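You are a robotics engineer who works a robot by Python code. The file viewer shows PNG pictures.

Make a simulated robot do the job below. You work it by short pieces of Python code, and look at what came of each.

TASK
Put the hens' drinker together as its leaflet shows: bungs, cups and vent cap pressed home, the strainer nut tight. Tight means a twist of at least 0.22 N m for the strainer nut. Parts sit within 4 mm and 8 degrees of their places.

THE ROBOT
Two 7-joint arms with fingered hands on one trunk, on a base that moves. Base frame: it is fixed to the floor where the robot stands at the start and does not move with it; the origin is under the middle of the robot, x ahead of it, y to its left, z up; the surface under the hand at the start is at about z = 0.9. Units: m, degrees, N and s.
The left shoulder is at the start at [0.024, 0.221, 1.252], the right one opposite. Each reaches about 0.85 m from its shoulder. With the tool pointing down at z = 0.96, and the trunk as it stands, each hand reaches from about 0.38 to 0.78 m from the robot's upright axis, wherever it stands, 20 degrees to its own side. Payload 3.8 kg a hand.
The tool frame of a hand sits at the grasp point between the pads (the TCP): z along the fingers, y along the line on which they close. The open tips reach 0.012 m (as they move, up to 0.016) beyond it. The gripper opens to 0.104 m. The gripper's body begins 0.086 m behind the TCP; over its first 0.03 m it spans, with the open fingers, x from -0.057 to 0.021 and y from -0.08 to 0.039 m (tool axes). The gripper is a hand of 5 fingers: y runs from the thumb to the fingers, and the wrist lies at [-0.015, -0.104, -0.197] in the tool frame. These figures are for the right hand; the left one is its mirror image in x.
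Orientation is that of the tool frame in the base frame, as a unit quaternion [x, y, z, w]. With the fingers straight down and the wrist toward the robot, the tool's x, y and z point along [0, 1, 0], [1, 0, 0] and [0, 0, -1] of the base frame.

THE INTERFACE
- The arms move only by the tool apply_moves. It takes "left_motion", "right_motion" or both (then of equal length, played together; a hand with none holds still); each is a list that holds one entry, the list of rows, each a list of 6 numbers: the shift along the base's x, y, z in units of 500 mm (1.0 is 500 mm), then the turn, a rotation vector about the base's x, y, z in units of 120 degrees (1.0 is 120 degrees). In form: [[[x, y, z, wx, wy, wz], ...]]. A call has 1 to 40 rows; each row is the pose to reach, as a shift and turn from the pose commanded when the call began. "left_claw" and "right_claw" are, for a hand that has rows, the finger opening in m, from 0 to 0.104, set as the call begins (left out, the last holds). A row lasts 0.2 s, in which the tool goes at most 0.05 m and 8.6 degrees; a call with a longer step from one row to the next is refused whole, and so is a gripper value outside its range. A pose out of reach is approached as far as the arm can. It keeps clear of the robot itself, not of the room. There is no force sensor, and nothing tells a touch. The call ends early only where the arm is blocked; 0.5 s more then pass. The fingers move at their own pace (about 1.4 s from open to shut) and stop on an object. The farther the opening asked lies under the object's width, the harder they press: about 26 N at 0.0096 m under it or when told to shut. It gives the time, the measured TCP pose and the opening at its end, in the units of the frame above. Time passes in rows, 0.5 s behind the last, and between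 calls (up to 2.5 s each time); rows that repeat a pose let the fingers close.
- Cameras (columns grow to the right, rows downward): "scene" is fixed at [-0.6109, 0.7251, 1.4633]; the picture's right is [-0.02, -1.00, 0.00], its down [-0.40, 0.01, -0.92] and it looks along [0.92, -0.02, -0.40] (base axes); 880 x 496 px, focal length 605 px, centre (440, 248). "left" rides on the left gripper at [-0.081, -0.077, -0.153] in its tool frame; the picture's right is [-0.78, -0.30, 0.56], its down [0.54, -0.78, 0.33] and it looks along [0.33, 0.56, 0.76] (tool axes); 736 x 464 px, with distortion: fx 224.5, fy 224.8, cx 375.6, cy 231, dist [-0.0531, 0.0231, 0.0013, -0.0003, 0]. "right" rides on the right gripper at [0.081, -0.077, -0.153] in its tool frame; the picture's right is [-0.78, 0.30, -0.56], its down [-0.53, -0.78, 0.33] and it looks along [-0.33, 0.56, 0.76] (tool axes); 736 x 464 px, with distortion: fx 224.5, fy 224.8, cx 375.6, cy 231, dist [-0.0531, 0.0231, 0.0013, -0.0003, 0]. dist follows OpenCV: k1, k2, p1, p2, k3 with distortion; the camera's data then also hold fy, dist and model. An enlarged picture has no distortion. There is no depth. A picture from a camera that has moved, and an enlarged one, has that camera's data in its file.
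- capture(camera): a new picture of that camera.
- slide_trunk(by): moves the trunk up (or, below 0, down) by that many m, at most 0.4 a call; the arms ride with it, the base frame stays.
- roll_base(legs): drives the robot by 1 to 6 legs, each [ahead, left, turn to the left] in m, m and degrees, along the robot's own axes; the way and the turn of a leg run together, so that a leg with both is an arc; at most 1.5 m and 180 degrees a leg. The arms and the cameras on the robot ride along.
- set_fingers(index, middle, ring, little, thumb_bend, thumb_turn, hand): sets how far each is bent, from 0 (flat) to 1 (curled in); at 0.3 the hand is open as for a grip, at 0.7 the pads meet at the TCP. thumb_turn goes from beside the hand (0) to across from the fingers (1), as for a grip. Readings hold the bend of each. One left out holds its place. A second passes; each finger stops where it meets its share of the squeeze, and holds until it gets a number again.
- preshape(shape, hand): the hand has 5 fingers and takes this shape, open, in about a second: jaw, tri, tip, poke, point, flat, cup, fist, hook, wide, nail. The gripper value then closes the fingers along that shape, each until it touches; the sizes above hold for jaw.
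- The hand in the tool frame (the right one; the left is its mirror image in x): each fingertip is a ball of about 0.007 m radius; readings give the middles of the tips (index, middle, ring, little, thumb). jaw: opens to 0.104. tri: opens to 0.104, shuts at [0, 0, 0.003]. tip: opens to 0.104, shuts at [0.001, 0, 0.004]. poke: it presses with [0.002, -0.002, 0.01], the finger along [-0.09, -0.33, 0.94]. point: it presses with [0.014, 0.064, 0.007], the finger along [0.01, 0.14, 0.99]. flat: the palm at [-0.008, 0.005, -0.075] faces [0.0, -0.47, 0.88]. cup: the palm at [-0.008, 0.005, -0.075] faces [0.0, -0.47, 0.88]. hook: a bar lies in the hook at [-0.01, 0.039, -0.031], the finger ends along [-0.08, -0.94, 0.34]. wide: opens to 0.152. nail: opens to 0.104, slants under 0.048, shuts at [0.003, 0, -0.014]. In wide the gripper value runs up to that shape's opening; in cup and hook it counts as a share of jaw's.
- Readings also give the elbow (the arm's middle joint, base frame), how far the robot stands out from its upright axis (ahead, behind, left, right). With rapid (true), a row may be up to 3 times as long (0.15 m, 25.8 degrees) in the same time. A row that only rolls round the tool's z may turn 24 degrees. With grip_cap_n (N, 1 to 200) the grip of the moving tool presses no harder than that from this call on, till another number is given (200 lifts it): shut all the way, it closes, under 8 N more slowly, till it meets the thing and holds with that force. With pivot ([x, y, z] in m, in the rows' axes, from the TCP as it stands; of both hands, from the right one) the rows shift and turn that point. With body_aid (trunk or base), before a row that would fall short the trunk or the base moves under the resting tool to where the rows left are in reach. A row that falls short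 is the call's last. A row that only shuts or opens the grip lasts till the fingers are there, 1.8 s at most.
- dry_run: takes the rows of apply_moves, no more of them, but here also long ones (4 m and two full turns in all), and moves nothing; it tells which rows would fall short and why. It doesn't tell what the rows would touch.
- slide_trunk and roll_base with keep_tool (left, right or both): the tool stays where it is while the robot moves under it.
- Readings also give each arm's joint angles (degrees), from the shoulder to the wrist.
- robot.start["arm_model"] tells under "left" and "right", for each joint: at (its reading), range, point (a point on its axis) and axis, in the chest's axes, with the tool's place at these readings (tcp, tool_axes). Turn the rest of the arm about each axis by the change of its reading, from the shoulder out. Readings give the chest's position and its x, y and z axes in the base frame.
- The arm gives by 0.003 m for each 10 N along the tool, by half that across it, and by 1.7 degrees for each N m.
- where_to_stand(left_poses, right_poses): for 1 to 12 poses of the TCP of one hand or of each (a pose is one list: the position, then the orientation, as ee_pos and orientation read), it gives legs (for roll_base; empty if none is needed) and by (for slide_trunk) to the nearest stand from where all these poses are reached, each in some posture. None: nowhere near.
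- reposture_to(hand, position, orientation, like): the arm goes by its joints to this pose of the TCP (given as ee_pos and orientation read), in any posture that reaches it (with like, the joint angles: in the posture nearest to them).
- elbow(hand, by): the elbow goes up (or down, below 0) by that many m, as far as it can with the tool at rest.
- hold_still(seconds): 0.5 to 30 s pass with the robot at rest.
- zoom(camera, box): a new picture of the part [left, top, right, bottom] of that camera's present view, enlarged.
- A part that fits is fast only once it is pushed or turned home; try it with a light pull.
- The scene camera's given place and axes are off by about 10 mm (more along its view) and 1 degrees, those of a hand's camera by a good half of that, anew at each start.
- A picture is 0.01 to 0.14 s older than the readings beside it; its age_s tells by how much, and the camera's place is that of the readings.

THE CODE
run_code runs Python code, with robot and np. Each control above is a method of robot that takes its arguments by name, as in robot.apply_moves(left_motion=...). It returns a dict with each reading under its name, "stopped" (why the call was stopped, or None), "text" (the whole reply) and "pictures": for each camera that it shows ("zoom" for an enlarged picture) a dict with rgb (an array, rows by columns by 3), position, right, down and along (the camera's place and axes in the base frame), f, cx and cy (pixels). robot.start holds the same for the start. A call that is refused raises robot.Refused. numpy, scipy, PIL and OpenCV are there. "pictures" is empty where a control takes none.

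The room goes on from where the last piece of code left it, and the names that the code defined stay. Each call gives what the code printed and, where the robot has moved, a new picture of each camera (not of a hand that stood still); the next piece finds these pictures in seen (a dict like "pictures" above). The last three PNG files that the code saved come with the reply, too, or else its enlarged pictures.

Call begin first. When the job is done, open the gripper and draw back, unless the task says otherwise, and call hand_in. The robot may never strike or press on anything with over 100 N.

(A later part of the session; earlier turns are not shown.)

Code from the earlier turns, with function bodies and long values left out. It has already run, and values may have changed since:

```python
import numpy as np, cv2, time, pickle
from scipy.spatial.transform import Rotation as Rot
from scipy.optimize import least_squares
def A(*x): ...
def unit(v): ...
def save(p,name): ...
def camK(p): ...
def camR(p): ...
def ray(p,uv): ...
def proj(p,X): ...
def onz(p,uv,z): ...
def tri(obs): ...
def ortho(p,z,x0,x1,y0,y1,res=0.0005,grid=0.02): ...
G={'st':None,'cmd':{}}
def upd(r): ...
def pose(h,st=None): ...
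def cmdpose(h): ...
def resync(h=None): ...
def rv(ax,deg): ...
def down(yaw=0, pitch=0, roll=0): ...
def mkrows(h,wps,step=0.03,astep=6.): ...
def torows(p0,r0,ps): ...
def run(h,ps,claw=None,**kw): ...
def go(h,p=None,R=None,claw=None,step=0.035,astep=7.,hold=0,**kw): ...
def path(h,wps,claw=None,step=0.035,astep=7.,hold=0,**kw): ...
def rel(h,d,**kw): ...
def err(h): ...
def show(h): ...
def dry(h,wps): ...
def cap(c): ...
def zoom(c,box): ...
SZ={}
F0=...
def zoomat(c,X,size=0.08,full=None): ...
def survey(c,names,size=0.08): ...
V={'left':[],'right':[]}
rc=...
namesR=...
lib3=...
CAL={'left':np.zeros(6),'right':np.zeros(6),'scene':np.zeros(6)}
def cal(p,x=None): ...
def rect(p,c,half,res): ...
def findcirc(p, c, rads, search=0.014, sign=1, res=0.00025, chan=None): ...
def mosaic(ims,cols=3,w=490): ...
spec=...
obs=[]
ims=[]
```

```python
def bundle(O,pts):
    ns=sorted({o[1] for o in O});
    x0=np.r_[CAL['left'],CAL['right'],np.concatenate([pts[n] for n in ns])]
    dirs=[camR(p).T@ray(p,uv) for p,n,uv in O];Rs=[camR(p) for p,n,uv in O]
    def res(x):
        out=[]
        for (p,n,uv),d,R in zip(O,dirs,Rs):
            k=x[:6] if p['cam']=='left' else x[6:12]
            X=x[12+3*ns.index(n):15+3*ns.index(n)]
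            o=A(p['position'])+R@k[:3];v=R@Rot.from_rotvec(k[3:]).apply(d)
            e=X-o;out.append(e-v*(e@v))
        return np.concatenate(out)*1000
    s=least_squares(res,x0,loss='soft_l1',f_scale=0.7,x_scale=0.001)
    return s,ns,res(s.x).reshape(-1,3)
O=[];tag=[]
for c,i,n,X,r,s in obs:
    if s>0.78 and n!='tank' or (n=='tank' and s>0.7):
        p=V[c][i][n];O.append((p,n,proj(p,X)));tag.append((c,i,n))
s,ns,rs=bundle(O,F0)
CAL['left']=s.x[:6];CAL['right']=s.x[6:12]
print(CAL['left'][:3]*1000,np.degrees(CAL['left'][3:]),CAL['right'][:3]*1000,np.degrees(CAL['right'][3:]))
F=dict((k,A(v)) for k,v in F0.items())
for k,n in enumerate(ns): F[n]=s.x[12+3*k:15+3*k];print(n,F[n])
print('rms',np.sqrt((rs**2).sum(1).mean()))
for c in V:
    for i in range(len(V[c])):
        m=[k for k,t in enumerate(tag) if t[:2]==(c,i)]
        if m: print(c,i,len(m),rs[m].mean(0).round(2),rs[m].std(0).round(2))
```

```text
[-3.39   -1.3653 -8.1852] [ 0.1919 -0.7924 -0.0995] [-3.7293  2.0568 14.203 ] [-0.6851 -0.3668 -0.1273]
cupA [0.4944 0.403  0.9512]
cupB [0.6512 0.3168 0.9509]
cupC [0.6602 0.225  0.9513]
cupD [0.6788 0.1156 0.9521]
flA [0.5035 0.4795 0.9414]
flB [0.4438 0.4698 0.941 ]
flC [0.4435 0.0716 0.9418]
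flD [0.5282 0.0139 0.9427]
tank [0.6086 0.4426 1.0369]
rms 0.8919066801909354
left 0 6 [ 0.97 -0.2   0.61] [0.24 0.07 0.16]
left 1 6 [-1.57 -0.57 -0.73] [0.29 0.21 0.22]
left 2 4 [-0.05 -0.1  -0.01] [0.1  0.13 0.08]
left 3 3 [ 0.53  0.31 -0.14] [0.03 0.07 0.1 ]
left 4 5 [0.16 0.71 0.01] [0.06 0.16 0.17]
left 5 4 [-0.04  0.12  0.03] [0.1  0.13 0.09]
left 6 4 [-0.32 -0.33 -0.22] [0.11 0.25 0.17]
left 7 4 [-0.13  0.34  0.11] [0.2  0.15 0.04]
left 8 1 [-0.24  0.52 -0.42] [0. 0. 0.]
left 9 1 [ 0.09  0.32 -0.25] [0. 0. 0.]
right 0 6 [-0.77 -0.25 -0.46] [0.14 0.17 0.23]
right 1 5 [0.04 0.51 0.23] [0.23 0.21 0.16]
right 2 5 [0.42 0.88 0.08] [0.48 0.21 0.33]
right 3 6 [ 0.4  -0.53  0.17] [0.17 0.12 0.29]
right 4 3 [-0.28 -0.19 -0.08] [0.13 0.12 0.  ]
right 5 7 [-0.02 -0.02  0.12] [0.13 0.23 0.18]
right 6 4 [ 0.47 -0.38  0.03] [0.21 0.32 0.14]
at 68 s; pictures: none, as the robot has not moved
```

```python
lib4 = r'''
# solid = (rin, r0, r1, z0, z1)  (outer radius r0 at z0, r1 at z1)
def cyl(r,z0,z1,ri=0.): return (ri,r,r,z0,z1)
MODELS={
 'float':lambda d:[cyl(d['R'],0,d['t']),cyl(d['r'],d['t'],d['h'],d['ri'])],
 'cup':lambda d:[cyl(d['rs'],0,d['hs']),cyl(d['R'],d['hs'],d['hf']),cyl(d['R'],d['hf'],d['h'],d['Ri']),cyl(d['rp'],d['hf'],d['hp'])],
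 'ring':lambda d:[cyl(d['R'],-d['t'],0,d['ri'])],
 'stud':lambda d:[cyl(d['R'],-d['hb'],0),cyl(d['r'],0,d['h']-d['c']),(0,d['r'],d['r']-d['c'],d['h']-d['c'],d['h'])],
 'bung':lambda d:[(0,d['R']-d['c'],d['R'],-d['l'],-d['l']+d['c']),cyl(d['R'],-d['l']+d['c'],0),cyl(d['r'],0,d['lp']-d['c']),(0,d['r'],d['r']-d['c'],d['lp']-d['c'],d['lp'])],
 'tank':lambda d:[cyl(d['R'],0,d['t'],d['ri']),cyl(d['R'],d['t'],d['h'],d['Ri'])],
 'nut':lambda d:[cyl(d['R'],0,d['t']),cyl(d['r'],d['t'],d['h']-d['c']),(0,d['r'],d['r']-d['c'],d['h']-d['c'],d['h'])],
 'cap':lambda d:[cyl(d['R'],0,d['t']),(0,d['R'],d['r'],d['t'],d['h'])],
 'lid':lambda d:[cyl(d['R'],0,d['t']),(0,d['R'],d['rc'],d['t'],d['hc']),cyl(d['r'],d['hc'],d['h']-d['c']),(0,d['r'],d['r']-d['c'],d['h']-d['c'],d['h'])],
 'tube':lambda d:[cyl(d['R'],-d['l'],0,d['ri'])],
}
def frame(ax):
    ax=unit(ax);a=unit(np.cross([0,1,0],ax)) if abs(ax[1])<0.8 else unit(np.cross(ax,[0,0,1]))
    return np.array([a,np.cross(ax,a),ax]).T
def inside(sol,P,eps=0.00012):
    r=np.hypot(P[...,0],P[...,1]);z=P[...,2];m=np.zeros(r.shape,bool)
    for ri,r0,r1,z0,z1 in sol:
        ro=r0+(r1-r0)*(z-z0)/(z1-z0)
        m|=(z>=z0-1e-9)&(z<=z1+1e-9)&(r<ro-eps)&((r>ri+eps)|(ri==0))
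    return m
def elems(sol):
    E=[]
    for k,(ri,r0,r1,z0,z1) in enumerate(sol):
        for end,(r,z) in enumerate([(r0,z0),(r1,z1)]):
            nb=[s for j,s in enumerate(sol) if j!=k and abs((s[4] if end==0 else s[3])-z)<1e-9]
            same=[s for s in nb if abs((s[2] if end==0 else s[1])-r)<1e-9]
            if not same or (end==1 and (r0!=r1 or same[0][1]!=same[0][2])): E.append(('c',k,end,'o'))
            if ri>0: E.append(('c',k,end,'i'))
        if z1-z0>0.003: E+= [('s',k,1,0),('s',k,-1,0)]
    return E
def elpts(sol,e,t,cl):
    ri,r0,r1,z0,z1=sol[e[1]]
    if e[0]=='c':
        r=ri if e[3]=='i' else (r0,r1)[e[2]];z=(z0,z1)[e[2]]
        return np.c_[r*np.cos(t),r*np.sin(t),np.full(len(t),z)],np.c_[-np.sin(t),np.cos(t),0*t]
    z=z0+(z1-z0)*t;r=r0+(r1-r0)*t;k=(r1-r0)/(z1-z0)
    D=np.hypot(cl[0],cl[1]);q=(r0+k*(cl[2]-z0))/max(D,1e-6)
    if abs(q)>=1: return np.full((len(t),3),np.nan),np.tile([0,0,1.],(len(t),1))
    a=np.arctan2(cl[1],cl[0])+e[2]*np.arccos(q)
    return np.c_[r*np.cos(a),r*np.sin(a),z],np.tile(unit([k*np.cos(a),k*np.sin(a),1]),(len(t),1))
class Part:
    def __init__(s,kind,dims,pos,ax=(0,0,1)):
        s.kind=kind;s.d=dims;s.pos=A(pos).copy();s.ax=unit(ax)
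    def sol(s,d=None): return MODELS[s.kind](d or s.d)
    def copy(s): return Part(s.kind,s.d,s.pos,s.ax)
    def tilt(s): return np.degrees(np.arccos(np.clip(s.ax[2],-1,1)))
    def __repr__(s): return '%s pos %s ax %s'%(s.kind,s.pos.round(4),s.ax.round(3))
def capsule_hit(o,P,caps):
    m=np.zeros(len(P),bool)
    for a,b,r in caps:
        for t in np.linspace(0,1,max(2,int(np.linalg.norm(b-a)/0.004))):
            c=a+(b-a)*t;v=P-o;L=np.linalg.norm(v,axis=1);u=v/L[:,None]
            s=np.minimum(u@(c-o),L);m|=np.linalg.norm(o+u*s[:,None]-c,axis=1)<r
    return m
def samples(part,p,occ=(),caps=(),sp=0.0012,skip=None):
    sol=part.sol();Rm=frame(part.ax);o=A(p['position']);cl=(o-part.pos)@Rm;out=[]
    H,W=p['rgb'].shape[:2]
    for e in elems(sol):
        if skip and skip(e): continue
        ri,r0,r1,z0,z1=sol[e[1]]
        if e[0]=='c':
            r=ri if e[3]=='i' else (r0,r1)[e[2]];t=np.linspace(0,2*np.pi,int(np.clip(2*np.pi*r/sp,20,120)),endpoint=False)
        else: t=np.linspace(0.08,0.92,int(np.clip((z1-z0)/sp,3,40)))
        P,T=elpts(sol,e,t,cl)
        if np.isnan(P).any(): continue
        u=cl-P;u/=np.linalg.norm(u,axis=1)[:,None]
        ss=np.r_[np.arange(0.0005,0.03,0.0005),np.arange(0.03,0.2,0.001)]
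        Q=P[:,None]+u[:,None]*ss[None,:,None]
        vis=~inside(sol,Q).any(1)
        Pw=P@Rm.T+part.pos
        for oc in occ:
            vis&=~inside(oc.sol(),((Q@Rm.T+part.pos)-oc.pos)@frame(oc.ax),-0.0006).any(1)
        if len(caps): vis&=~capsule_hit(o,Pw,caps)
        uv=proj(p,Pw);vis&=(uv[:,0]>3)&(uv[:,0]<W-3)&(uv[:,1]>3)&(uv[:,1]<H-3)
        if vis.any():
            tt=proj(p,Pw+T@Rm.T*1e-4)-uv;tt/=np.linalg.norm(tt,axis=1)[:,None]+1e-12
            out.append((e,t[vis],uv[vis],np.c_[-tt[:,1],tt[:,0]][vis]))
    return out
def logim(p):
    q=p.get('raw',p)
    if '_l' not in q: q['_l']=cv2.GaussianBlur(np.log(np.asarray(q['rgb']).astype(np.float32)+25),(0,0),1.0)
    return q['_l']
def edgesearch(p,uv,nr,w,thr=0.012):
    L=logim(p);s=np.arange(-np.ceil(w)-1,np.ceil(w)+1.01,0.5);tg=np.c_[nr[:,1],-nr[:,0]];acc=0
    for k in(-2,0,2):
        Q=(uv[:,None]+nr[:,None]*s[None,:,None]+tg[:,None]*k).astype(np.float32)
        acc=acc+cv2.remap(L,Q[...,0],Q[...,1],cv2.INTER_LINEAR,borderMode=cv2.BORDER_REPLICATE)/3
    g=np.linalg.norm(acc[:,2:]-acc[:,:-2],axis=2)/1.732;s=s[1:-1]
    pk=(g[:,1:-1]>=g[:,:-2])&(g[:,1:-1]>=g[:,2:]);sc=np.where(pk,np.minimum(g[:,1:-1],0.06)*np.exp(-0.5*(s[1:-1]/(0.7*w))**2),0)
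    i=sc.argmax(1)+1;n=np.arange(len(uv));a,b,c=g[n,i-1],g[n,i],g[n,i+1]
    off=s[i]+0.5*np.clip(0.5*(a-c)/(a-2*b+c-1e-9),-1,1)
    ok=(b>thr)&(sc.max(1)>0)
    return off,ok,np.minimum(b/0.05,1)
def fit(part,pics,free=(),dof='xyz',ws=(0.003,0.002,0.0012,0.0008,0.0006),occ=(),caps=(),skip=None,voff=0,prior=None,verbose=True,thr=0.012):
    # dof: letters of xyz, t (tilt); voff: sigma (m) of per-view offsets
    part=part.copy()
    if free: part.d=dict(part.d)
    nv=len(pics);vo=np.zeros((nv,3));p00=part.pos.copy()
    for w in ws:
        M=[]
        for k,p in enumerate(pics):
            q=dict(p);q['position']=A(p['position'])+vo[k]
            if 'raw' not in p: logim(p);q['_l']=p['_l']
            sc=p['f']/max(0.03,(part.pos-q['position'])@A(p['along']))
            for e,t,uv,nr in samples(part,q,occ,caps,skip=skip):
                off,ok,wt=edgesearch(q,uv,nr,max(2.,w*sc),thr)
                if ok.any(): M.append((k,e,t[ok],(uv+nr*off[:,None])[ok],nr[ok],wt[ok]/sc*1000))
        if not M: print('no edges');return part
        idx=[i for i,c in enumerate('xyz') if c in dof];nt=2 if 't' in dof else 0
        F0_=frame(part.ax)
        def unpack(x):
            pos=part.pos.copy();pos[idx]+=x[:len(idx)]/1000;j=len(idx);Rm=F0_
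            if nt: Rm=Rot.from_rotvec(F0_[:,:2]@x[j:j+2]/57.3).as_matrix()@F0_;j+=2
            d=dict(part.d)
            for i,n in enumerate(free): d[n]=d[n]+x[j+i]/1000
            j+=len(free);v=vo+(x[j:].reshape(-1,3)/1000 if voff else 0)
            return pos,Rm,d,v
        def res(x):
            pos,Rm,d,v=unpack(x);sol=part.sol(d);out=[]
            for k,e,t,uv,nr,wt in M:
                P,_=elpts(sol,e,t,(A(pics[k]['position'])+v[k]-pos)@Rm)
                out.append(np.nan_to_num(((proj(pics[k],P@Rm.T+pos-v[k])-uv)*nr).sum(1)*wt))
            if voff: out.append(v.ravel()/voff*0.15)
            if prior: out.append((pos-p00)/prior*0.15)
            out.append(x*0.01)
            return np.concatenate(out)
        n=len(idx)+nt+len(free)+(3*nv if voff else 0)
        s=least_squares(res,np.zeros(n),loss='cauchy',f_scale=max(0.12,w*150),max_nfev=12,diff_step=None)
        pos,Rm,d,vo=unpack(s.x);part.pos=pos;part.ax=Rm[:,2]
        if free: part.d=d
    ne=sum(len(m[2]) for m in M);r=s.fun[:ne];part.vo=vo;part.q=(ne,float(np.median(np.abs(r))),float((np.abs(r)<0.2).mean()))
    if verbose: print(part,'tilt %.1f'%part.tilt(),{k:round(float(part.d[k])*1000,2) for k in free},'n %d med %.2f inl %.2f'%part.q)
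    return part
def draw(p,parts,vo=None,crop=None,caps=(),cols=((0,255,255),(255,0,255),(0,255,0),(255,255,0)),gamma=1):
    im=np.ascontiguousarray(np.asarray(p['rgb']).astype(np.uint8)).copy()
    if gamma!=1: im=(255*(im/255.)**gamma).astype(np.uint8)
    q=dict(p)
    if vo is not None: q['position']=A(p['position'])+vo
    if isinstance(parts,Part): parts=[parts]
    al=[]
    for k,pt in enumerate(parts):
        for e,t,uv,nr in samples(pt,q,caps=caps):
            al.append(uv)
            for u in uv: cv2.circle(im,(int(u[0]*16),int(u[1]*16)),14,cols[k%len(cols)],-1,cv2.LINE_AA,4)
    if crop and al:
        al=np.vstack(al);c=(al.min(0)+al.max(0))/2;h=int((al.max(0)-al.min(0)).max()/2*crop)+8
        im=cv2.getRectSubPix(im,(2*h,2*h),(float(c[0]),float(c[1])))
    return im
'''
open('lib4.py','w').write(lib4); exec(lib4)
mm=lambda **k:{a:b/1000 for a,b in k.items()}
D={}
D['float']=mm(R=18,t=8,r=7,h=35,ri=3.7)
D['cup']=mm(rs=12,hs=16,R=27,hf=19,h=45,Ri=25,rp=3,hp=38)
D['seal']=mm(R=13,t=3,ri=6.5)
def views(n,cams=('left','right'),ex=()):
    return [cal(v[n]) for c in cams for i,v in enumerate(V[c]) if n in v and (c[0]+str(i)) not in ex]
ims=[]
t=time.time()
P={}
ps=views('flB',ex=('r1',));P['flB']=fit(Part('float',D['float'],F['flB']-A(0,0,.035)),ps,free=('R','t','r','h','ri'),voff=0.001);ims+=[draw(p,P['flB'],v,1.2) for p,v in list(zip(ps,P['flB'].vo))[::2]][:6]
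ps=views('cupA',ex=('r1',));P['cupA']=fit(Part('cup',D['cup'],F['cupA']-A(0,0,.045)),ps,free=('rs','hs','R','hf','h','Ri','rp','hp'),dof='xy',voff=0.001);ims+=[draw(p,P['cupA'],v,1.2) for p,v in list(zip(ps,P['cupA'].vo))[::2]][:6]
print(time.time()-t)
for n in ['s1','s2','s3','s4','washer','disc']:
    out=[]
    for p in views(n):
        R={'washer':0.021,'disc':0.054}.get(n,0.013)
        X,r,s,im=findcirc(p,F0[n],np.arange(R-0.002,R+0.002,0.0004),0.012,1)
        if s>0.6: out.append((p,proj(p,X),r))
    if len(out)>1: print(n,tri([o[:2] for o in out]),np.round([o[2] for o in out],4))
save(mosaic(ims,6,250),'a.png')
```

```text
float pos [0.4439 0.4698 0.9075] ax [0. 0. 1.] tilt 0.0 {'R': 17.02, 't': 6.91, 'r': 7.36, 'h': 33.5, 'ri': 3.68} n 2853 med 0.07 inl 0.83
cup pos [0.4944 0.4032 0.9062] ax [0. 0. 1.] tilt 0.0 {'rs': 10.53, 'hs': 19.64, 'R': 26.93, 'hf': 18.49, 'h': 45.15, 'Ri': 25.09, 'rp': 2.9, 'hp': 38.11} n 5437 med 0.05 inl 0.83
202.20724487304688
s1 (array([0.3974, 0.4563, 0.9171]), [1.4, 2.2, 0.1, 0.9, 0.4, 0.1, 0.6, 0.4]) [0.0134 0.013  0.0134 0.0138 0.0134 0.0134 0.0138 0.0134]
s2 (array([0.4039, 0.4015, 0.9169]), [0.9, 0.7, 1.5, 0.8, 1.1, 0.7]) [0.0134 0.0142 0.0138 0.0134 0.013  0.0138]
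s3 (array([0.4111, 0.347 , 0.9174]), [1.3, 1.9, 0.1, 0.7, 0.7, 0.3, 0.3]) [0.0134 0.0134 0.0134 0.0138 0.0134 0.0134 0.0138]
s4 (array([0.418 , 0.2921, 0.9172]), [1.2, 1.0, 0.4, 1.8, 0.8, 0.9, 0.8]) [0.0134 0.0134 0.0138 0.0134 0.0134 0.0134 0.0134]
washer (array([0.6091, 0.0343, 0.9178]), [0.9, 0.8, 0.4, 0.5]) [0.0218 0.0218 0.0214 0.0214]
at 68 s; pictures: a.png
```

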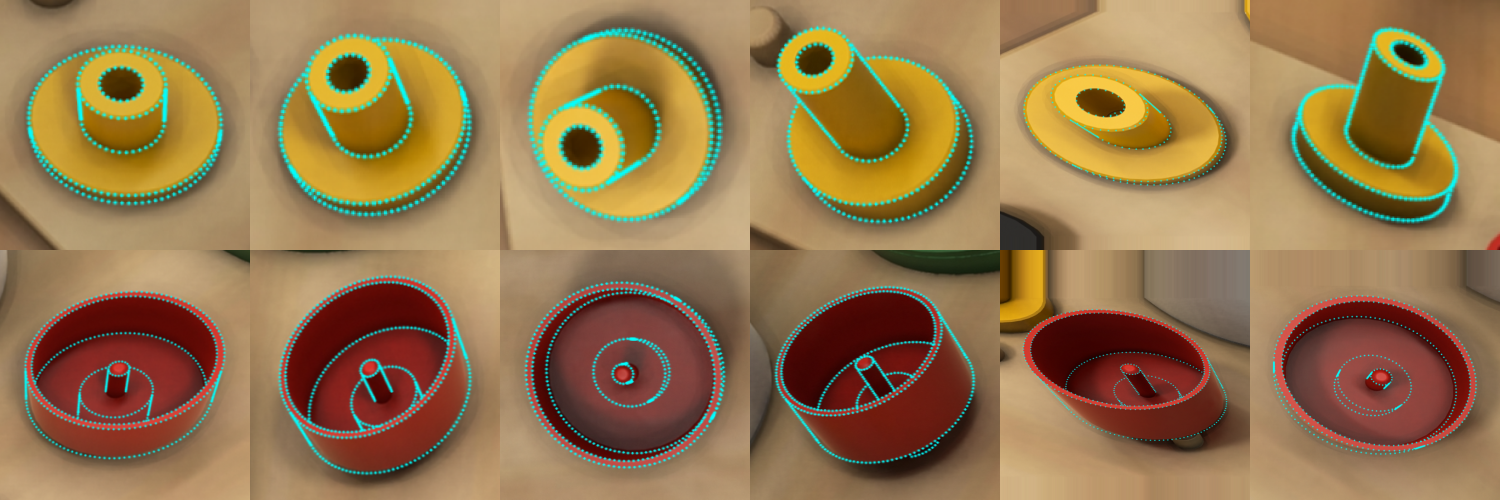

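```python
src=open('lib4.py').read()
old=src[src.index("        def res(x):"):src.index("        pos,Rm,d,vo=unpack(s.x)")]
new='''        byv={}
        for m in M: byv.setdefault(m[0],[]).append(m)
        VW={k:(np.vstack([m[3] for m in ms]),np.vstack([m[4] for m in ms]),np.concatenate([m[5] for m in ms])) for k,ms in byv.items()}
        def res(x):
            pos,Rm,d,v=unpack(x);sol=part.sol(d);out=[]
            for k,ms in byv.items():
                cl=(A(pics[k]['position'])+v[k]-pos)@Rm
                P=np.vstack([elpts(sol,m[1],m[2],cl)[0] for m in ms]);uv,nr,wt=VW[k]
                out.append(np.nan_to_num(((proj(pics[k],P@Rm.T+pos-v[k])-uv)*nr).sum(1)*wt))
            return np.concatenate(out)
        ng=len(idx)+nt+len(free);n=ng+(3*nv if voff else 0)
        vid=np.concatenate([np.full(len(VW[k][2]),k) for k in byv]);x=np.zeros(n);fs=max(0.12,w*150)
        for it in range(5):
            r0=res(x);J=np.zeros((len(r0),n))
            for j in range(ng):
                xx=x.copy();xx[j]+=0.01;J[:,j]=(res(xx)-r0)/0.01
            if voff:
                for a in range(3):
                    xx=x.copy();xx[ng+a::3]+=0.01;J[np.arange(len(r0)),ng+3*vid+a]=(res(xx)-r0)/0.01
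            W_=1/(1+(r0/fs)**2);Hs=J.T@(J*W_[:,None])+np.eye(n)*0.02;g=J.T@(W_*r0)
            if voff:
                k2=(0.4/(voff*1000))**2;Hs[ng:,ng:]+=np.eye(3*nv)*k2;g[ng:]+=k2*(vo.ravel()*1000+x[ng:])
            if prior:
                k2=(0.4/(prior*1000))**2;m_=len(idx);Hs[:m_,:m_]+=np.eye(m_)*k2;g[:m_]+=k2*((part.pos-p00)[idx]*1000+x[:m_])
            x=x-np.linalg.solve(Hs,g)
        class s: pass
        s.x=x;s.fun=res(x)
'''
src=src.replace(old,new);open('lib4.py','w').write(src);exec(src)
_camR={}
def camR(p):
    k=(tuple(p['right']),tuple(p['down']))
    if k not in _camR:
        M=np.array([p['right'],p['down'],p['along']],float).T
        U,S_,Vt=np.linalg.svd(M);_camR[k]=U@Vt
    return _camR[k]
t=time.time()
F.update(s1=A(0.3974,0.4563,0.9171),s2=A(0.4039,0.4015,0.9171),s3=A(0.4111,0.347,0.9171),s4=A(0.418,0.2921,0.9171),washer=A(0.6091,0.0343,0.9175))
ims=[]
for n in ['n1','n2','riser','n3','n4']:
    out=[]
    for p in views(n):
        X,r,s,im=findcirc(p,F0[n],np.arange(0.004,0.0075,0.0004),0.018,-1)
        out.append((p,proj(p,X),r,s));ims.append(im)
    good=[o for o in out if o[3]>0.5]
    if len(good)>1: print(n,tri([o[:2] for o in good]),np.round([o[2] for o in good],4))
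save(mosaic(ims,10,150),'a.png');print(time.time()-t)
```

```text
2.5431056022644043
at 68 s; pictures: a.png
```

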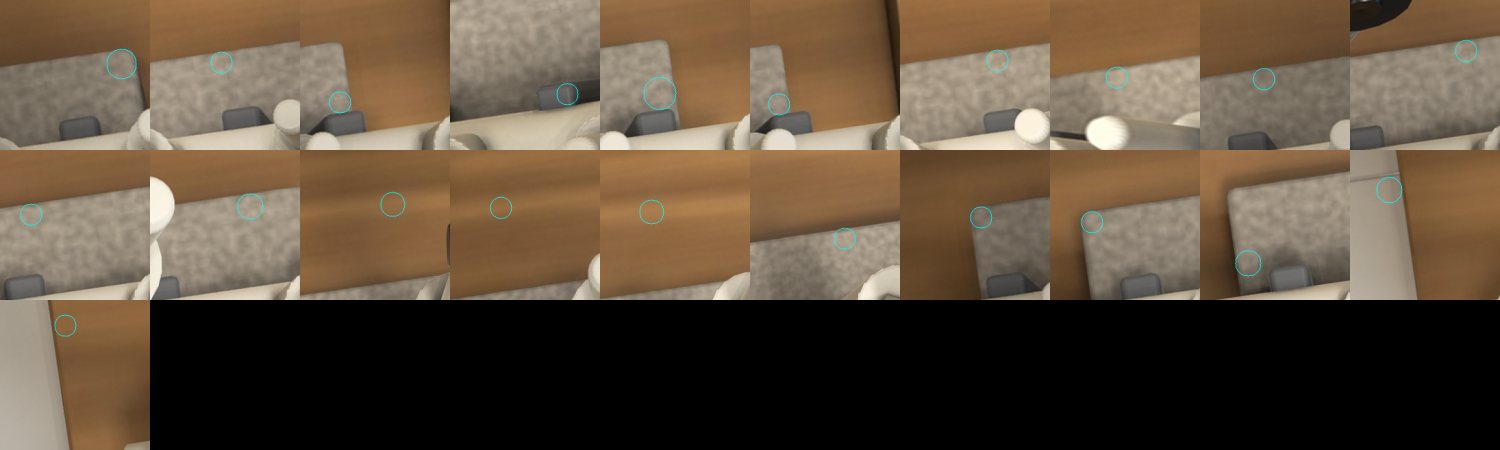

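```python
fl=lambda i:cal(V['left'][i]['full'])
z0=cal(V['left'][0]['n1'])
for n,o in dict(n1=[(z0,(501,237)),(fl(8),(589,168)),(fl(9),(608,105))],n2=[(z0,(331,371)),(fl(9),(568,144))],riser=[(fl(8),(461,233)),(fl(9),(506,174)),(fl(10),(710,225))],n3=[(fl(9),(458,263)),(fl(10),(530,279))],n4=[(fl(9),(436,290)),(fl(10),(473,294))]).items():
    X,e=tri(o);print(n,X,e);F[n]=X
ims=[]
for n in ['n1','n2','riser','n3','n4']:
    out=[]
    for p in views(n):
        X,r,s,im=findcirc(p,F[n],np.arange(0.004,0.0075,0.0003),0.006,-1)
        out.append((p,proj(p,X),r,s));ims.append(im)
    good=[o for o in out if o[3]>0.4]
    if len(good)>1: print(n,tri([o[:2] for o in good]),np.round([o[2] for o in good],4))
save(mosaic(ims,10,150),'a.png')
```

```text
n1 [0.5004 0.5737 1.0065] [2.5, 3.1, 1.4]
n2 [0.4949 0.6337 1.0056] [0.1, 0.1]
riser [0.4789 0.73   1.0787] [1.5, 2.0, 0.7]
n3 [0.4675 0.8296 1.0056] [6.2, 6.2]
n4 [0.4654 0.8905 0.9717] [0.9, 0.9]
n1 (array([0.5042, 0.5734, 1.0082]), [1.4, 1.3, 0.4, 0.0, 0.2, 0.3, 0.2, 0.4]) [0.0058 0.0055 0.0058 0.0055 0.0058 0.0061 0.0058 0.0061]
n2 (array([0.4949, 0.6332, 1.0092]), [1.1, 0.2, 0.5, 0.5]) [0.0058 0.0058 0.0058 0.0058]
riser (array([0.4819, 0.7278, 1.0817]), [0.0, 0.0]) [0.0073 0.0073]
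n3 (array([0.4683, 0.8236, 1.0068]), [0.2, 0.1, 0.2]) [0.0058 0.0058 0.0055]
n4 (array([0.4593, 0.8833, 1.0071]), [0.2, 0.2]) [0.0064 0.0064]
at 68 s; pictures: a.png
```

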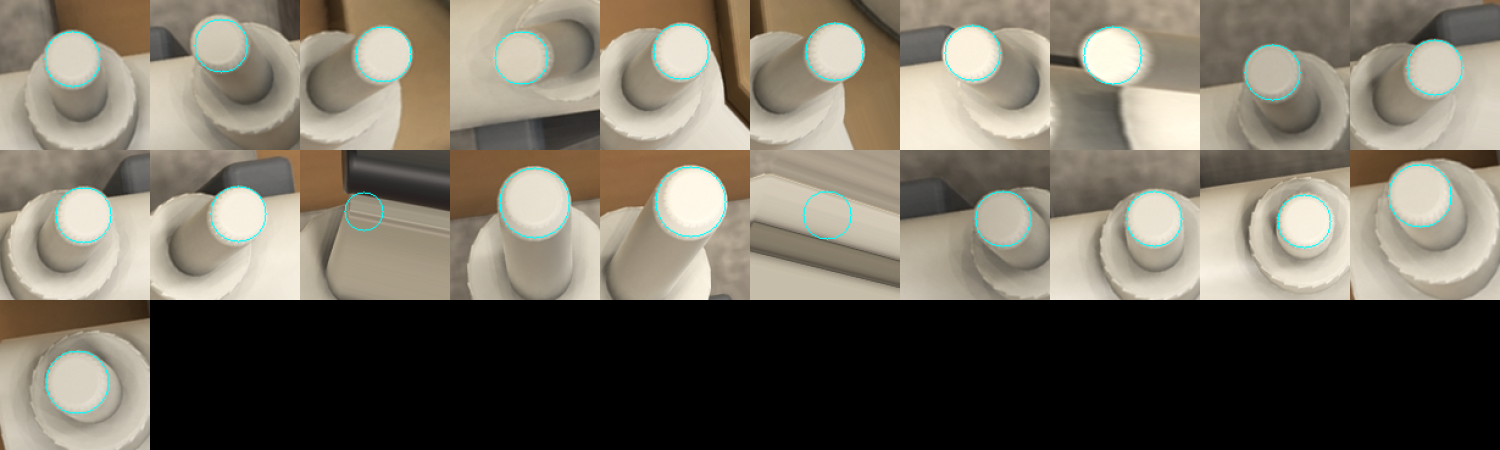

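```python
F.update(n1=A(0.5040,0.5734,1.0080),n2=A(0.4952,0.6332,1.0080),riser=A(0.4818,0.7283,1.0817),n3=A(0.4683,0.8236,1.008),n4=A(0.4595,0.8833,1.008))
OS=[(SZ['full'],F['n4'],(331,243.5)),(SZ['full'],F['n3'],(362.3,242)),(SZ['full'],F['riser'],(413.3,203.5)),(SZ['full'],F['n2'],(460.5,237)),(SZ['full'],F['n1'],(489.5,236)),
(SZ['a'],F['flA'],(179,187)),(SZ['a'],F['flB'],(240,264)),(SZ['b'],F['flC'],(623,331)),(SZ['b'],F['flD'],(665,227)),(SZ['b'],F['cupD'],(225,45)),(SZ['a'],F['cupA'],(406,176)),(SZ['c'],F['cupB'],(524,283)),(SZ['c'],F['cupC'],(738,276))]
def rs_(x): return np.concatenate([(proj(cal(p,x),X)-uv)*1200/p['f'] for p,X,uv in OS]+[x[:3]*30])
s=least_squares(rs_,np.zeros(6),x_scale=0.001,loss='soft_l1');CAL['scene']=s.x;print(s.x[:3]*1000,np.degrees(s.x[3:]));print(s.fun.round(1))
D['nip']=mm(R=11.5,hb=8,r=6,h=16,c=1);D['riser']=mm(R=16,hb=60,r=7.5,h=34,c=1)
ims=[]
ps=views('n1',ex=('l3','r5'))+[cal(SZ['e'])];P['n1']=fit(Part('stud',D['nip'],F['n1']-A(0,0,.016)),ps,free=('R','r','h'),voff=0.001,skip=lambda e:e[:3]==('c',0,0),thr=0.008);ims+=[draw(p,P['n1'],v,1.3) for p,v in list(zip(ps,P['n1'].vo))][-4:]
ps=[cal(V['left'][i]['riser']) for i in (8,9)]+[cal(SZ['e'])];P['riser']=fit(Part('stud',D['riser'],F['riser']-A(0,0,.034)),ps,free=('R','r','h'),voff=0.001,skip=lambda e:e[:3]==('c',0,0),thr=0.008);ims+=[draw(p,P['riser'],v,1.1) for p,v in list(zip(ps,P['riser'].vo))]
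D['cup']=mm(rs=12,hs=17,R=27,hf=19.5,h=44,Ri=25,rp=3,hp=37)
ps=views('cupB',ex=('l0','l1','l2','l3','l5','l6','l7','r6'))+[cal(SZ['c'])];P['cupB']=fit(Part('cup',D['cup'],F['cupB']-A(0,0,.044)),ps,free=('rs','hs','R','hf','h','Ri','rp','hp'),dof='xyz',voff=0.001);ims+=[draw(p,P['cupB'],v,1.2,gamma=0.6) for p,v in list(zip(ps,P['cupB'].vo))][-3:]
save(mosaic(ims,5,300),'a.png')
```

```text
[3.3721 6.3671 9.0403] [ 0.4061  1.0972 -1.0783]
[-0.8 -0.6  0.7 -0.5 -0.8  0.1  1.2  1.   2.8  0.4 -0.4  0.3 -0.5  0.2  0.2 -0.  -0.3 -0.5  0.2 -0.5 -0.4 -0.3  0.2  0.2 -0.   0.4  0.1  0.2  0.3]
stud pos [0.5043 0.5735 0.9928] ax [0. 0. 1.] tilt 0.0 {'R': 11.89, 'r': 5.94, 'h': 16.29} n 1038 med 0.13 inl 0.67
stud pos [0.4818 0.728  1.049 ] ax [0. 0. 1.] tilt 0.0 {'R': 16.99, 'r': 7.45, 'h': 33.73} n 803 med 0.08 inl 0.76
cup pos [0.6506 0.3166 0.9079] ax [0. 0. 1.] tilt 0.0 {'rs': 11.3, 'hs': 18.68, 'R': 26.81, 'hf': 17.34, 'h': 43.99, 'Ri': 24.98, 'rp': 2.86, 'hp': 36.91} n 2826 med 0.06 inl 0.79
at 68 s; pictures: a.png
```

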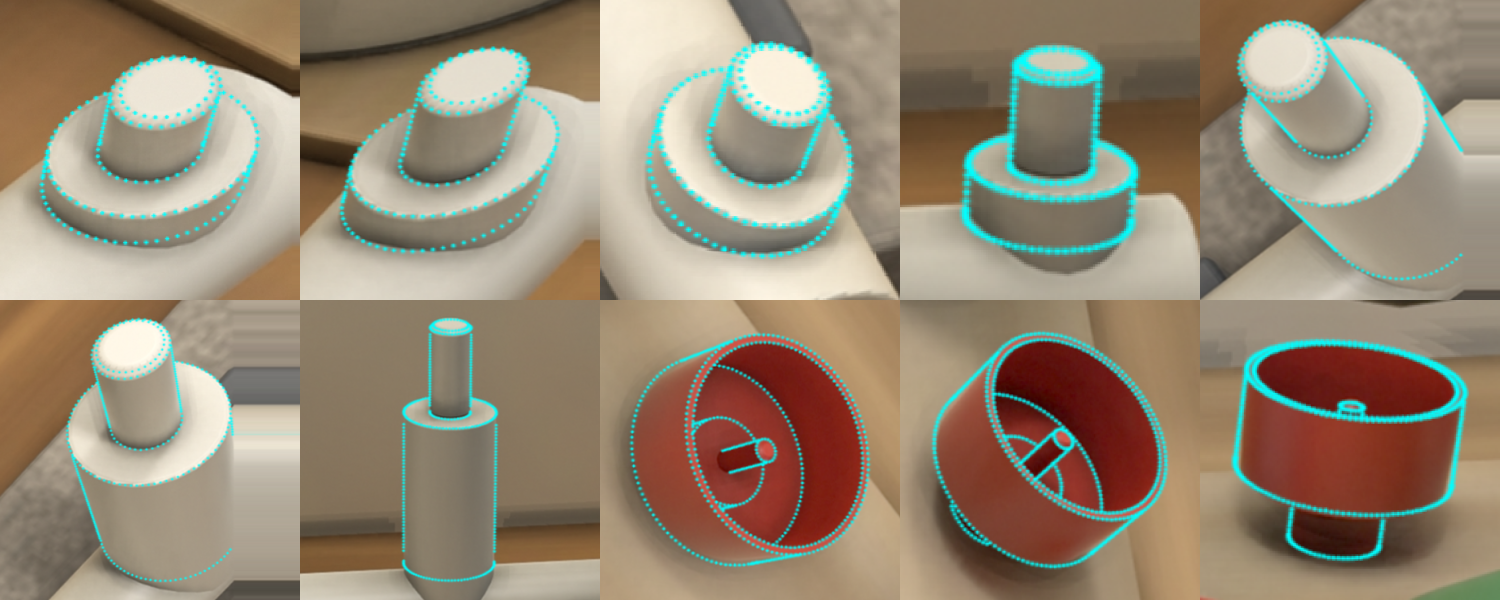

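```python
D['cup']=mm(rs=11.5,hs=18,R=27,hf=20.5,h=44,Ri=25,rp=2.9,hp=37)
D['nip']=mm(R=12,hb=8,r=6,h=16,c=1);D['riser']=mm(R=17,hb=60,r=7.5,h=34,c=1)
D['float']=mm(R=17,t=7,r=7.4,h=33.5,ri=3.7)
ims=[];W0=(0.005,0.003,0.002,0.0012,0.0008,0.0006)
def ff(n,part,ps,k=2,**kw):
    P[n]=fit(part,ps,voff=0.001,**kw);ims.extend([draw(p,P[n],v,1.2,gamma=0.7) for p,v in list(zip(ps,P[n].vo))][-k:])
sa,sb,sc_=cal(SZ['a']),cal(SZ['b']),cal(SZ['c'])
ff('s1',Part('ring',mm(R=13,t=3,ri=6.7),F['s1']+A(0,0,.001)),views('s1')+[sa],free=('R','t','ri'))
ff('washer',Part('ring',mm(R=21,t=3,ri=8.2),F['washer']+A(0,0,.001)),views('washer')+[sb],free=('R','t','ri'))
ff('disc',Part('ring',mm(R=53,t=8,ri=8.2),[0.5335,0.131,0.916]),views('disc',('right',))+[sb],free=('R','t','ri'),ws=W0)
u=unit([-0.0449,0.3099,0])
ff('bungL',Part('bung',mm(R=18,l=24,r=10,lp=16,c=1.5),[0.428,0.194,0.926],-u),views('bungL')+[sb],k=3,free=('R','l','r','lp'),dof='xyzt',ws=W0)
ff('bungR',Part('bung',mm(R=18,l=24,r=10,lp=16,c=1.5),[0.437,0.138,0.926],u),views('bungR')+[sb],k=3,free=('R','l','r','lp'),dof='xyzt',ws=W0)
ff('cap',Part('cap',mm(R=16,t=21,r=13,h=25),[0.449,0.029,0.9075]),views('cap',ex=('r3',))+[sb],free=('R','t','r','h'),ws=W0)
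ff('nut',Part('nut',mm(R=18,t=22,r=15,h=110,c=1.5),[0.688,0.046,0.9075]),views('nut')+[sb],free=('R','t','r','h'),ws=W0)
ff('tank',Part('tank',mm(R=62,t=3,ri=8.2,h=130,Ri=59.5),[0.6086,0.4426,0.9075]),views('tank',('left',),ex=('l8','l6'))+[sc_],free=('R','ri','h','Ri'),ws=W0)
ff('lid',Part('lid',mm(R=66,t=9,rc=8,hc=50,r=7.5,h=67,c=1),[0.534,0.2745,0.9075]),views('knob',ex=('r4',))+[sa],free=('R','t','rc','hc','r','h'),ws=W0)
save(mosaic(ims,5,300),'a.png')
```

```text
ring pos [0.3974 0.4563 0.9186] ax [0. 0. 1.] tilt 0.0 {'R': 12.91, 't': 2.87, 'ri': 6.65} n 1358 med 0.06 inl 0.78
ring pos [0.6088 0.0345 0.9196] ax [0. 0. 1.] tilt 0.0 {'R': 20.86, 't': 2.66, 'ri': 8.41} n 1095 med 0.05 inl 0.77
ring pos [0.5349 0.1273 0.9154] ax [0. 0. 1.] tilt 0.0 {'R': 51.92, 't': 7.86, 'ri': 8.17} n 1527 med 0.09 inl 0.73
bung pos [0.4302 0.1926 0.9241] ax [ 0.131 -0.991  0.019] tilt 88.9 {'R': 16.94, 'l': 21.73, 'r': 9.43, 'lp': 13.61} n 1524 med 0.14 inl 0.63
bung pos [0.4379 0.1334 0.9242] ax [-0.132  0.991 -0.008] tilt 90.4 {'R': 16.97, 'l': 21.84, 'r': 9.48, 'lp': 16.76} n 1692 med 0.13 inl 0.66
cap pos [0.4515 0.0294 0.9091] ax [0. 0. 1.] tilt 0.0 {'R': 13.83, 't': 19.37, 'r': 13.82, 'h': 20.34} n 916 med 0.07 inl 0.84
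nut pos [0.687  0.045  0.9095] ax [0. 0. 1.] tilt 0.0 {'R': 16.79, 't': 20.77, 'r': 14.87, 'h': 114.32} n 989 med 0.10 inl 0.69
tank pos [0.6086 0.4425 0.9102] ax [0. 0. 1.] tilt 0.0 {'R': 63.19, 'ri': 8.16, 'h': 126.61, 'Ri': 60.12} n 2346 med 0.11 inl 0.64
lid pos [0.5367 0.2708 0.9079] ax [0. 0. 1.] tilt 0.0 {'R': 67.38, 't': 12.51, 'rc': 7.4, 'hc': 49.68, 'r': 7.35, 'h': 67.95} n 1642 med 0.08 inl 0.80
at 68 s; pictures: a.png
```

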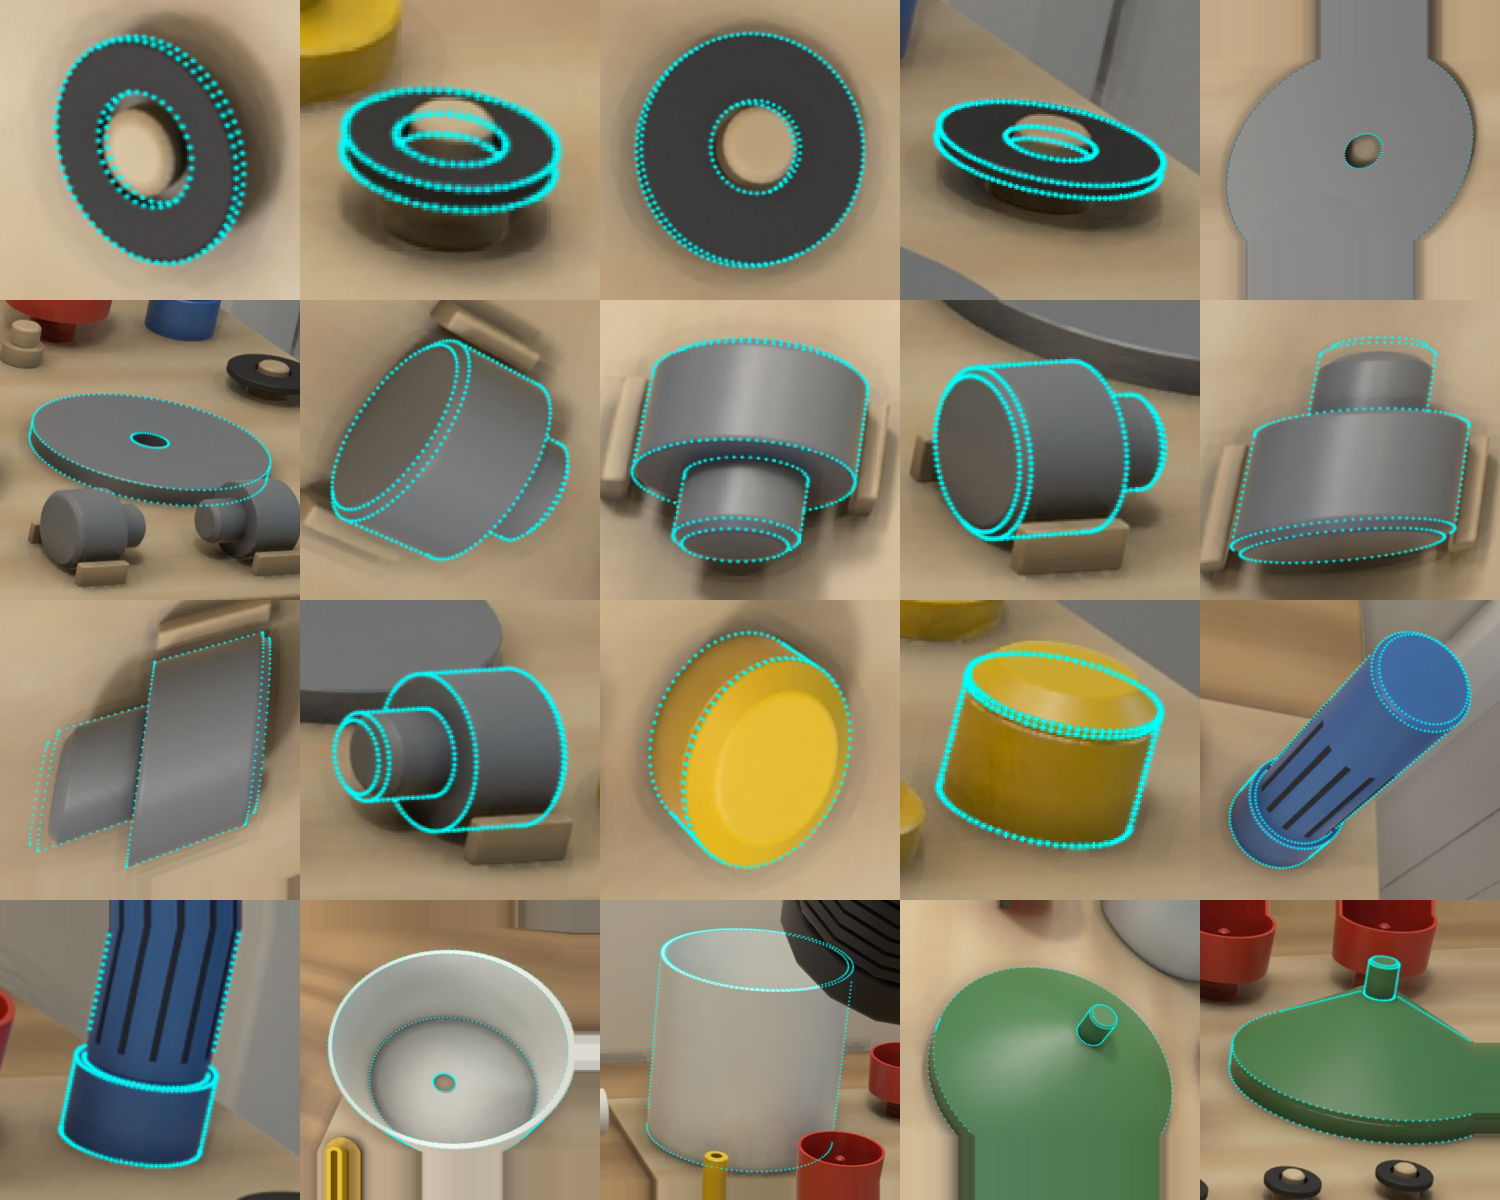

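```python
D['seal']=mm(R=13,t=3,ri=6.7);D['washer']=mm(R=21,t=3,ri=8.2);D['disc']=mm(R=52,t=8,ri=8.2);D['bung']=mm(R=17,l=22,r=9.5,lp=14,c=1.5)
D['cap']=mm(R=14,t=20,r=10,h=24);D['nut']=mm(R=17,t=21,r=15,h=115,c=1.5);D['tank']=mm(R=63,t=3,ri=8.2,h=129,Ri=60);D['lid']=mm(R=67.5,t=12.5,rc=7.5,hc=50,r=7.4,h=68,c=1)
r=go('right',[0.45,0.05,1.18],down(0,0))
r=go('left',[0.42,0.82,1.16],down(-80,0),hold=1);show('left')
def claw(h,w,n=2,**kw):
    p,R=cmdpose(h);return run(h,[(p,R)]*n,w,**kw)
def shape(h,s): return upd(robot.preshape(shape=s,hand=h))
def tips(h): return A(G['st'][h+'_fingertips'])
ims=[];HT={}
for sh in ['jaw','tri','tip','nail']:
    shape('left',sh)
    for w in [0.104,0.07,0.05,0.034,0.026,0.014,0.0]:
        claw('left',w,3);s=G['st'];HT[sh,w]=(tips('left'),s['left_bend'])
        print(sh,w,s['left_gripper_width'],s['left_bend'],(tips('left')*1000).round(0).astype(int).tolist())
        if w==0.034:
            z=zoomat('scene',pose('left')[0]+A(0,0,0.04),0.17);ims.append(z['rgb'][:,150:730]);z=zoom('left',[230,150,520,400]);ims.append(z['rgb'][:,100:640])
save(mosaic(ims[0::2]+ims[1::2],4,380),'a.png')
```

```text
left pos [0.4185 0.8201 1.1607] err mm [-1.5  0.1  0.7] deg [-0.2 -0.1 -0.1] w 0.1037 elb [0.129, 0.8015, 1.2621] q [95.1, 75.5, -72.3, 58.9, 119.1, -108.5, -85.6]
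jaw 0.104 0.1037 [0.3, 0.3, 0.3, 0.3, 0.3, 0.97] [[-6, 58, 3], [11, 59, 4], [28, 60, 0], [44, 57, -19], [0, -59, 2]]
jaw 0.07 0.0727 [0.43, 0.43, 0.43, 0.44, 0.42, 0.99] [[-6, 42, 5], [11, 42, 4], [27, 43, 1], [42, 44, -13], [0, -43, 2]]
jaw 0.05 0.0498 [0.5, 0.5, 0.5, 0.5, 0.51, 1.0] [[-6, 32, 3], [11, 32, 5], [26, 33, 0], [42, 35, -12], [-1, -33, 3]]
jaw 0.034 0.0353 [0.57, 0.57, 0.57, 0.56, 0.56, 1.0] [[-6, 23, 4], [11, 25, 4], [27, 24, 0], [42, 26, -13], [0, -25, 2]]
jaw 0.026 0.025 [0.61, 0.6, 0.6, 0.6, 0.61, 1.0] [[-5, 19, 3], [12, 20, 3], [27, 21, 0], [43, 23, -12], [0, -20, 2]]
jaw 0.014 0.0128 [0.66, 0.65, 0.65, 0.64, 0.65, 1.0] [[-7, 13, 4], [11, 13, 5], [27, 15, 0], [43, 16, -11], [-1, -14, 3]]
jaw 0.0 0.0 [0.71, 0.71, 0.71, 0.71, 0.74, 1.0] [[-6, 2, 3], [11, 4, 3], [26, 4, -1], [43, 6, -12], [1, 7, -2]]
tri 0.104 0.0966 [0.31, 0.3, 0.95, 0.96, 0.34, 0.98] [[-9, 59, 3], [9, 59, 4], [25, -8, -55], [36, -8, -60], [0, -60, 3]]
tri 0.07 0.0708 [0.43, 0.43, 0.95, 0.96, 0.42, 0.99] [[-9, 42, 4], [9, 42, 4], [25, -8, -55], [36, -8, -60], [0, -43, 4]]
tri 0.05 0.0502 [0.51, 0.51, 0.95, 0.96, 0.51, 1.0] [[-9, 33, 4], [8, 32, 4], [24, -7, -56], [36, -8, -62], [0, -32, 2]]
tri 0.034 0.0335 [0.57, 0.57, 0.95, 0.96, 0.57, 1.0] [[-9, 24, 4], [9, 24, 4], [24, -7, -56], [36, -8, -61], [0, -25, 3]]
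tri 0.026 0.0285 [0.6, 0.6, 0.95, 0.96, 0.58, 1.0] [[-8, 20, 5], [9, 20, 4], [24, -7, -56], [37, -9, -62], [0, -20, 1]]
tri 0.014 0.0154 [0.64, 0.64, 0.95, 0.96, 0.64, 1.0] [[-9, 14, 4], [9, 15, 4], [24, -7, -56], [36, -8, -61], [0, -16, 3]]
tri 0.0 0.0001 [0.71, 0.72, 0.99, 1.0, 0.72, 1.0] [[-9, 2, 3], [9, 2, 2], [24, -8, -61], [36, -8, -67], [0, 0, 1]]
tip 0.104 0.102 [0.3, 0.93, 0.95, 0.96, 0.32, 0.97] [[0, 59, 2], [9, -4, -48], [25, -8, -55], [36, -8, -62], [0, -59, 2]]
tip 0.07 0.0718 [0.43, 0.93, 0.95, 0.96, 0.42, 1.0] [[0, 42, 4], [9, -4, -48], [25, -7, -55], [37, -8, -61], [0, -43, 2]]
tip 0.05 0.0496 [0.5, 0.93, 0.95, 0.96, 0.51, 1.0] [[0, 32, 4], [9, -4, -48], [25, -7, -55], [36, -7, -62], [0, -32, 2]]
tip 0.034 0.0328 [0.57, 0.93, 0.95, 0.96, 0.58, 1.0] [[0, 24, 4], [9, -4, -48], [25, -7, -55], [36, -7, -62], [0, -25, 3]]
tip 0.026 0.0239 [0.6, 0.93, 0.95, 0.96, 0.6, 1.0] [[-1, 20, 4], [9, -4, -48], [25, -7, -55], [36, -7, -62], [0, -21, 3]]
tip 0.014 0.0137 [0.64, 0.93, 0.95, 0.96, 0.65, 1.0] [[-1, 14, 4], [9, -2, -47], [25, -7, -55], [36, -7, -62], [0, -15, 3]]
tip 0.0 0.0002 [0.7, 0.96, 0.98, 0.99, 0.7, 1.0] [[-2, 2, 4], [9, -3, -52], [25, -6, -60], [36, -7, -65], [3, -4, 3]]
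nail 0.104 0.1002 [0.32, 0.93, 0.95, 0.96, 0.33, 0.97] [[1, 56, 3], [9, -4, -47], [26, -7, -55], [36, -9, -62], [0, -59, 2]]
nail 0.07 0.0705 [0.43, 0.93, 0.95, 0.96, 0.44, 1.0] [[0, 42, 3], [9, -4, -47], [25, -7, -56], [36, -9, -62], [1, -43, 2]]
nail 0.05 0.0503 [0.59, 0.93, 0.95, 0.96, 0.38, 1.0] [[0, 31, -12], [9, -4, -47], [25, -6, -55], [36, -9, -62], [0, -32, -12]]
nail 0.034 0.0342 [0.69, 0.93, 0.95, 0.96, 0.5, 1.0] [[-2, 24, -14], [9, -4, -47], [25, -6, -55], [37, -9, -62], [-1, -25, -15]]
nail 0.026 0.0259 [0.71, 0.93, 0.95, 0.96, 0.5, 1.0] [[-2, 20, -14], [9, -4, -47], [25, -6, -55], [36, -8, -62], [-2, -20, -15]]
nail 0.014 0.0137 [0.73, 0.93, 0.95, 0.96, 0.5, 1.0] [[-3, 15, -14], [9, -4, -47], [25, -6, -55], [37, -8, -62], [-2, -14, -15]]
nail 0.0 0.0 [0.77, 0.96, 0.98, 0.99, 0.51, 1.0] [[-4, 3, -13], [8, -4, -51], [26, -7, -60], [35, -7, -65], [-3, -6, -16]]
at 114 s; pictures: scene, right, left, a.png
```

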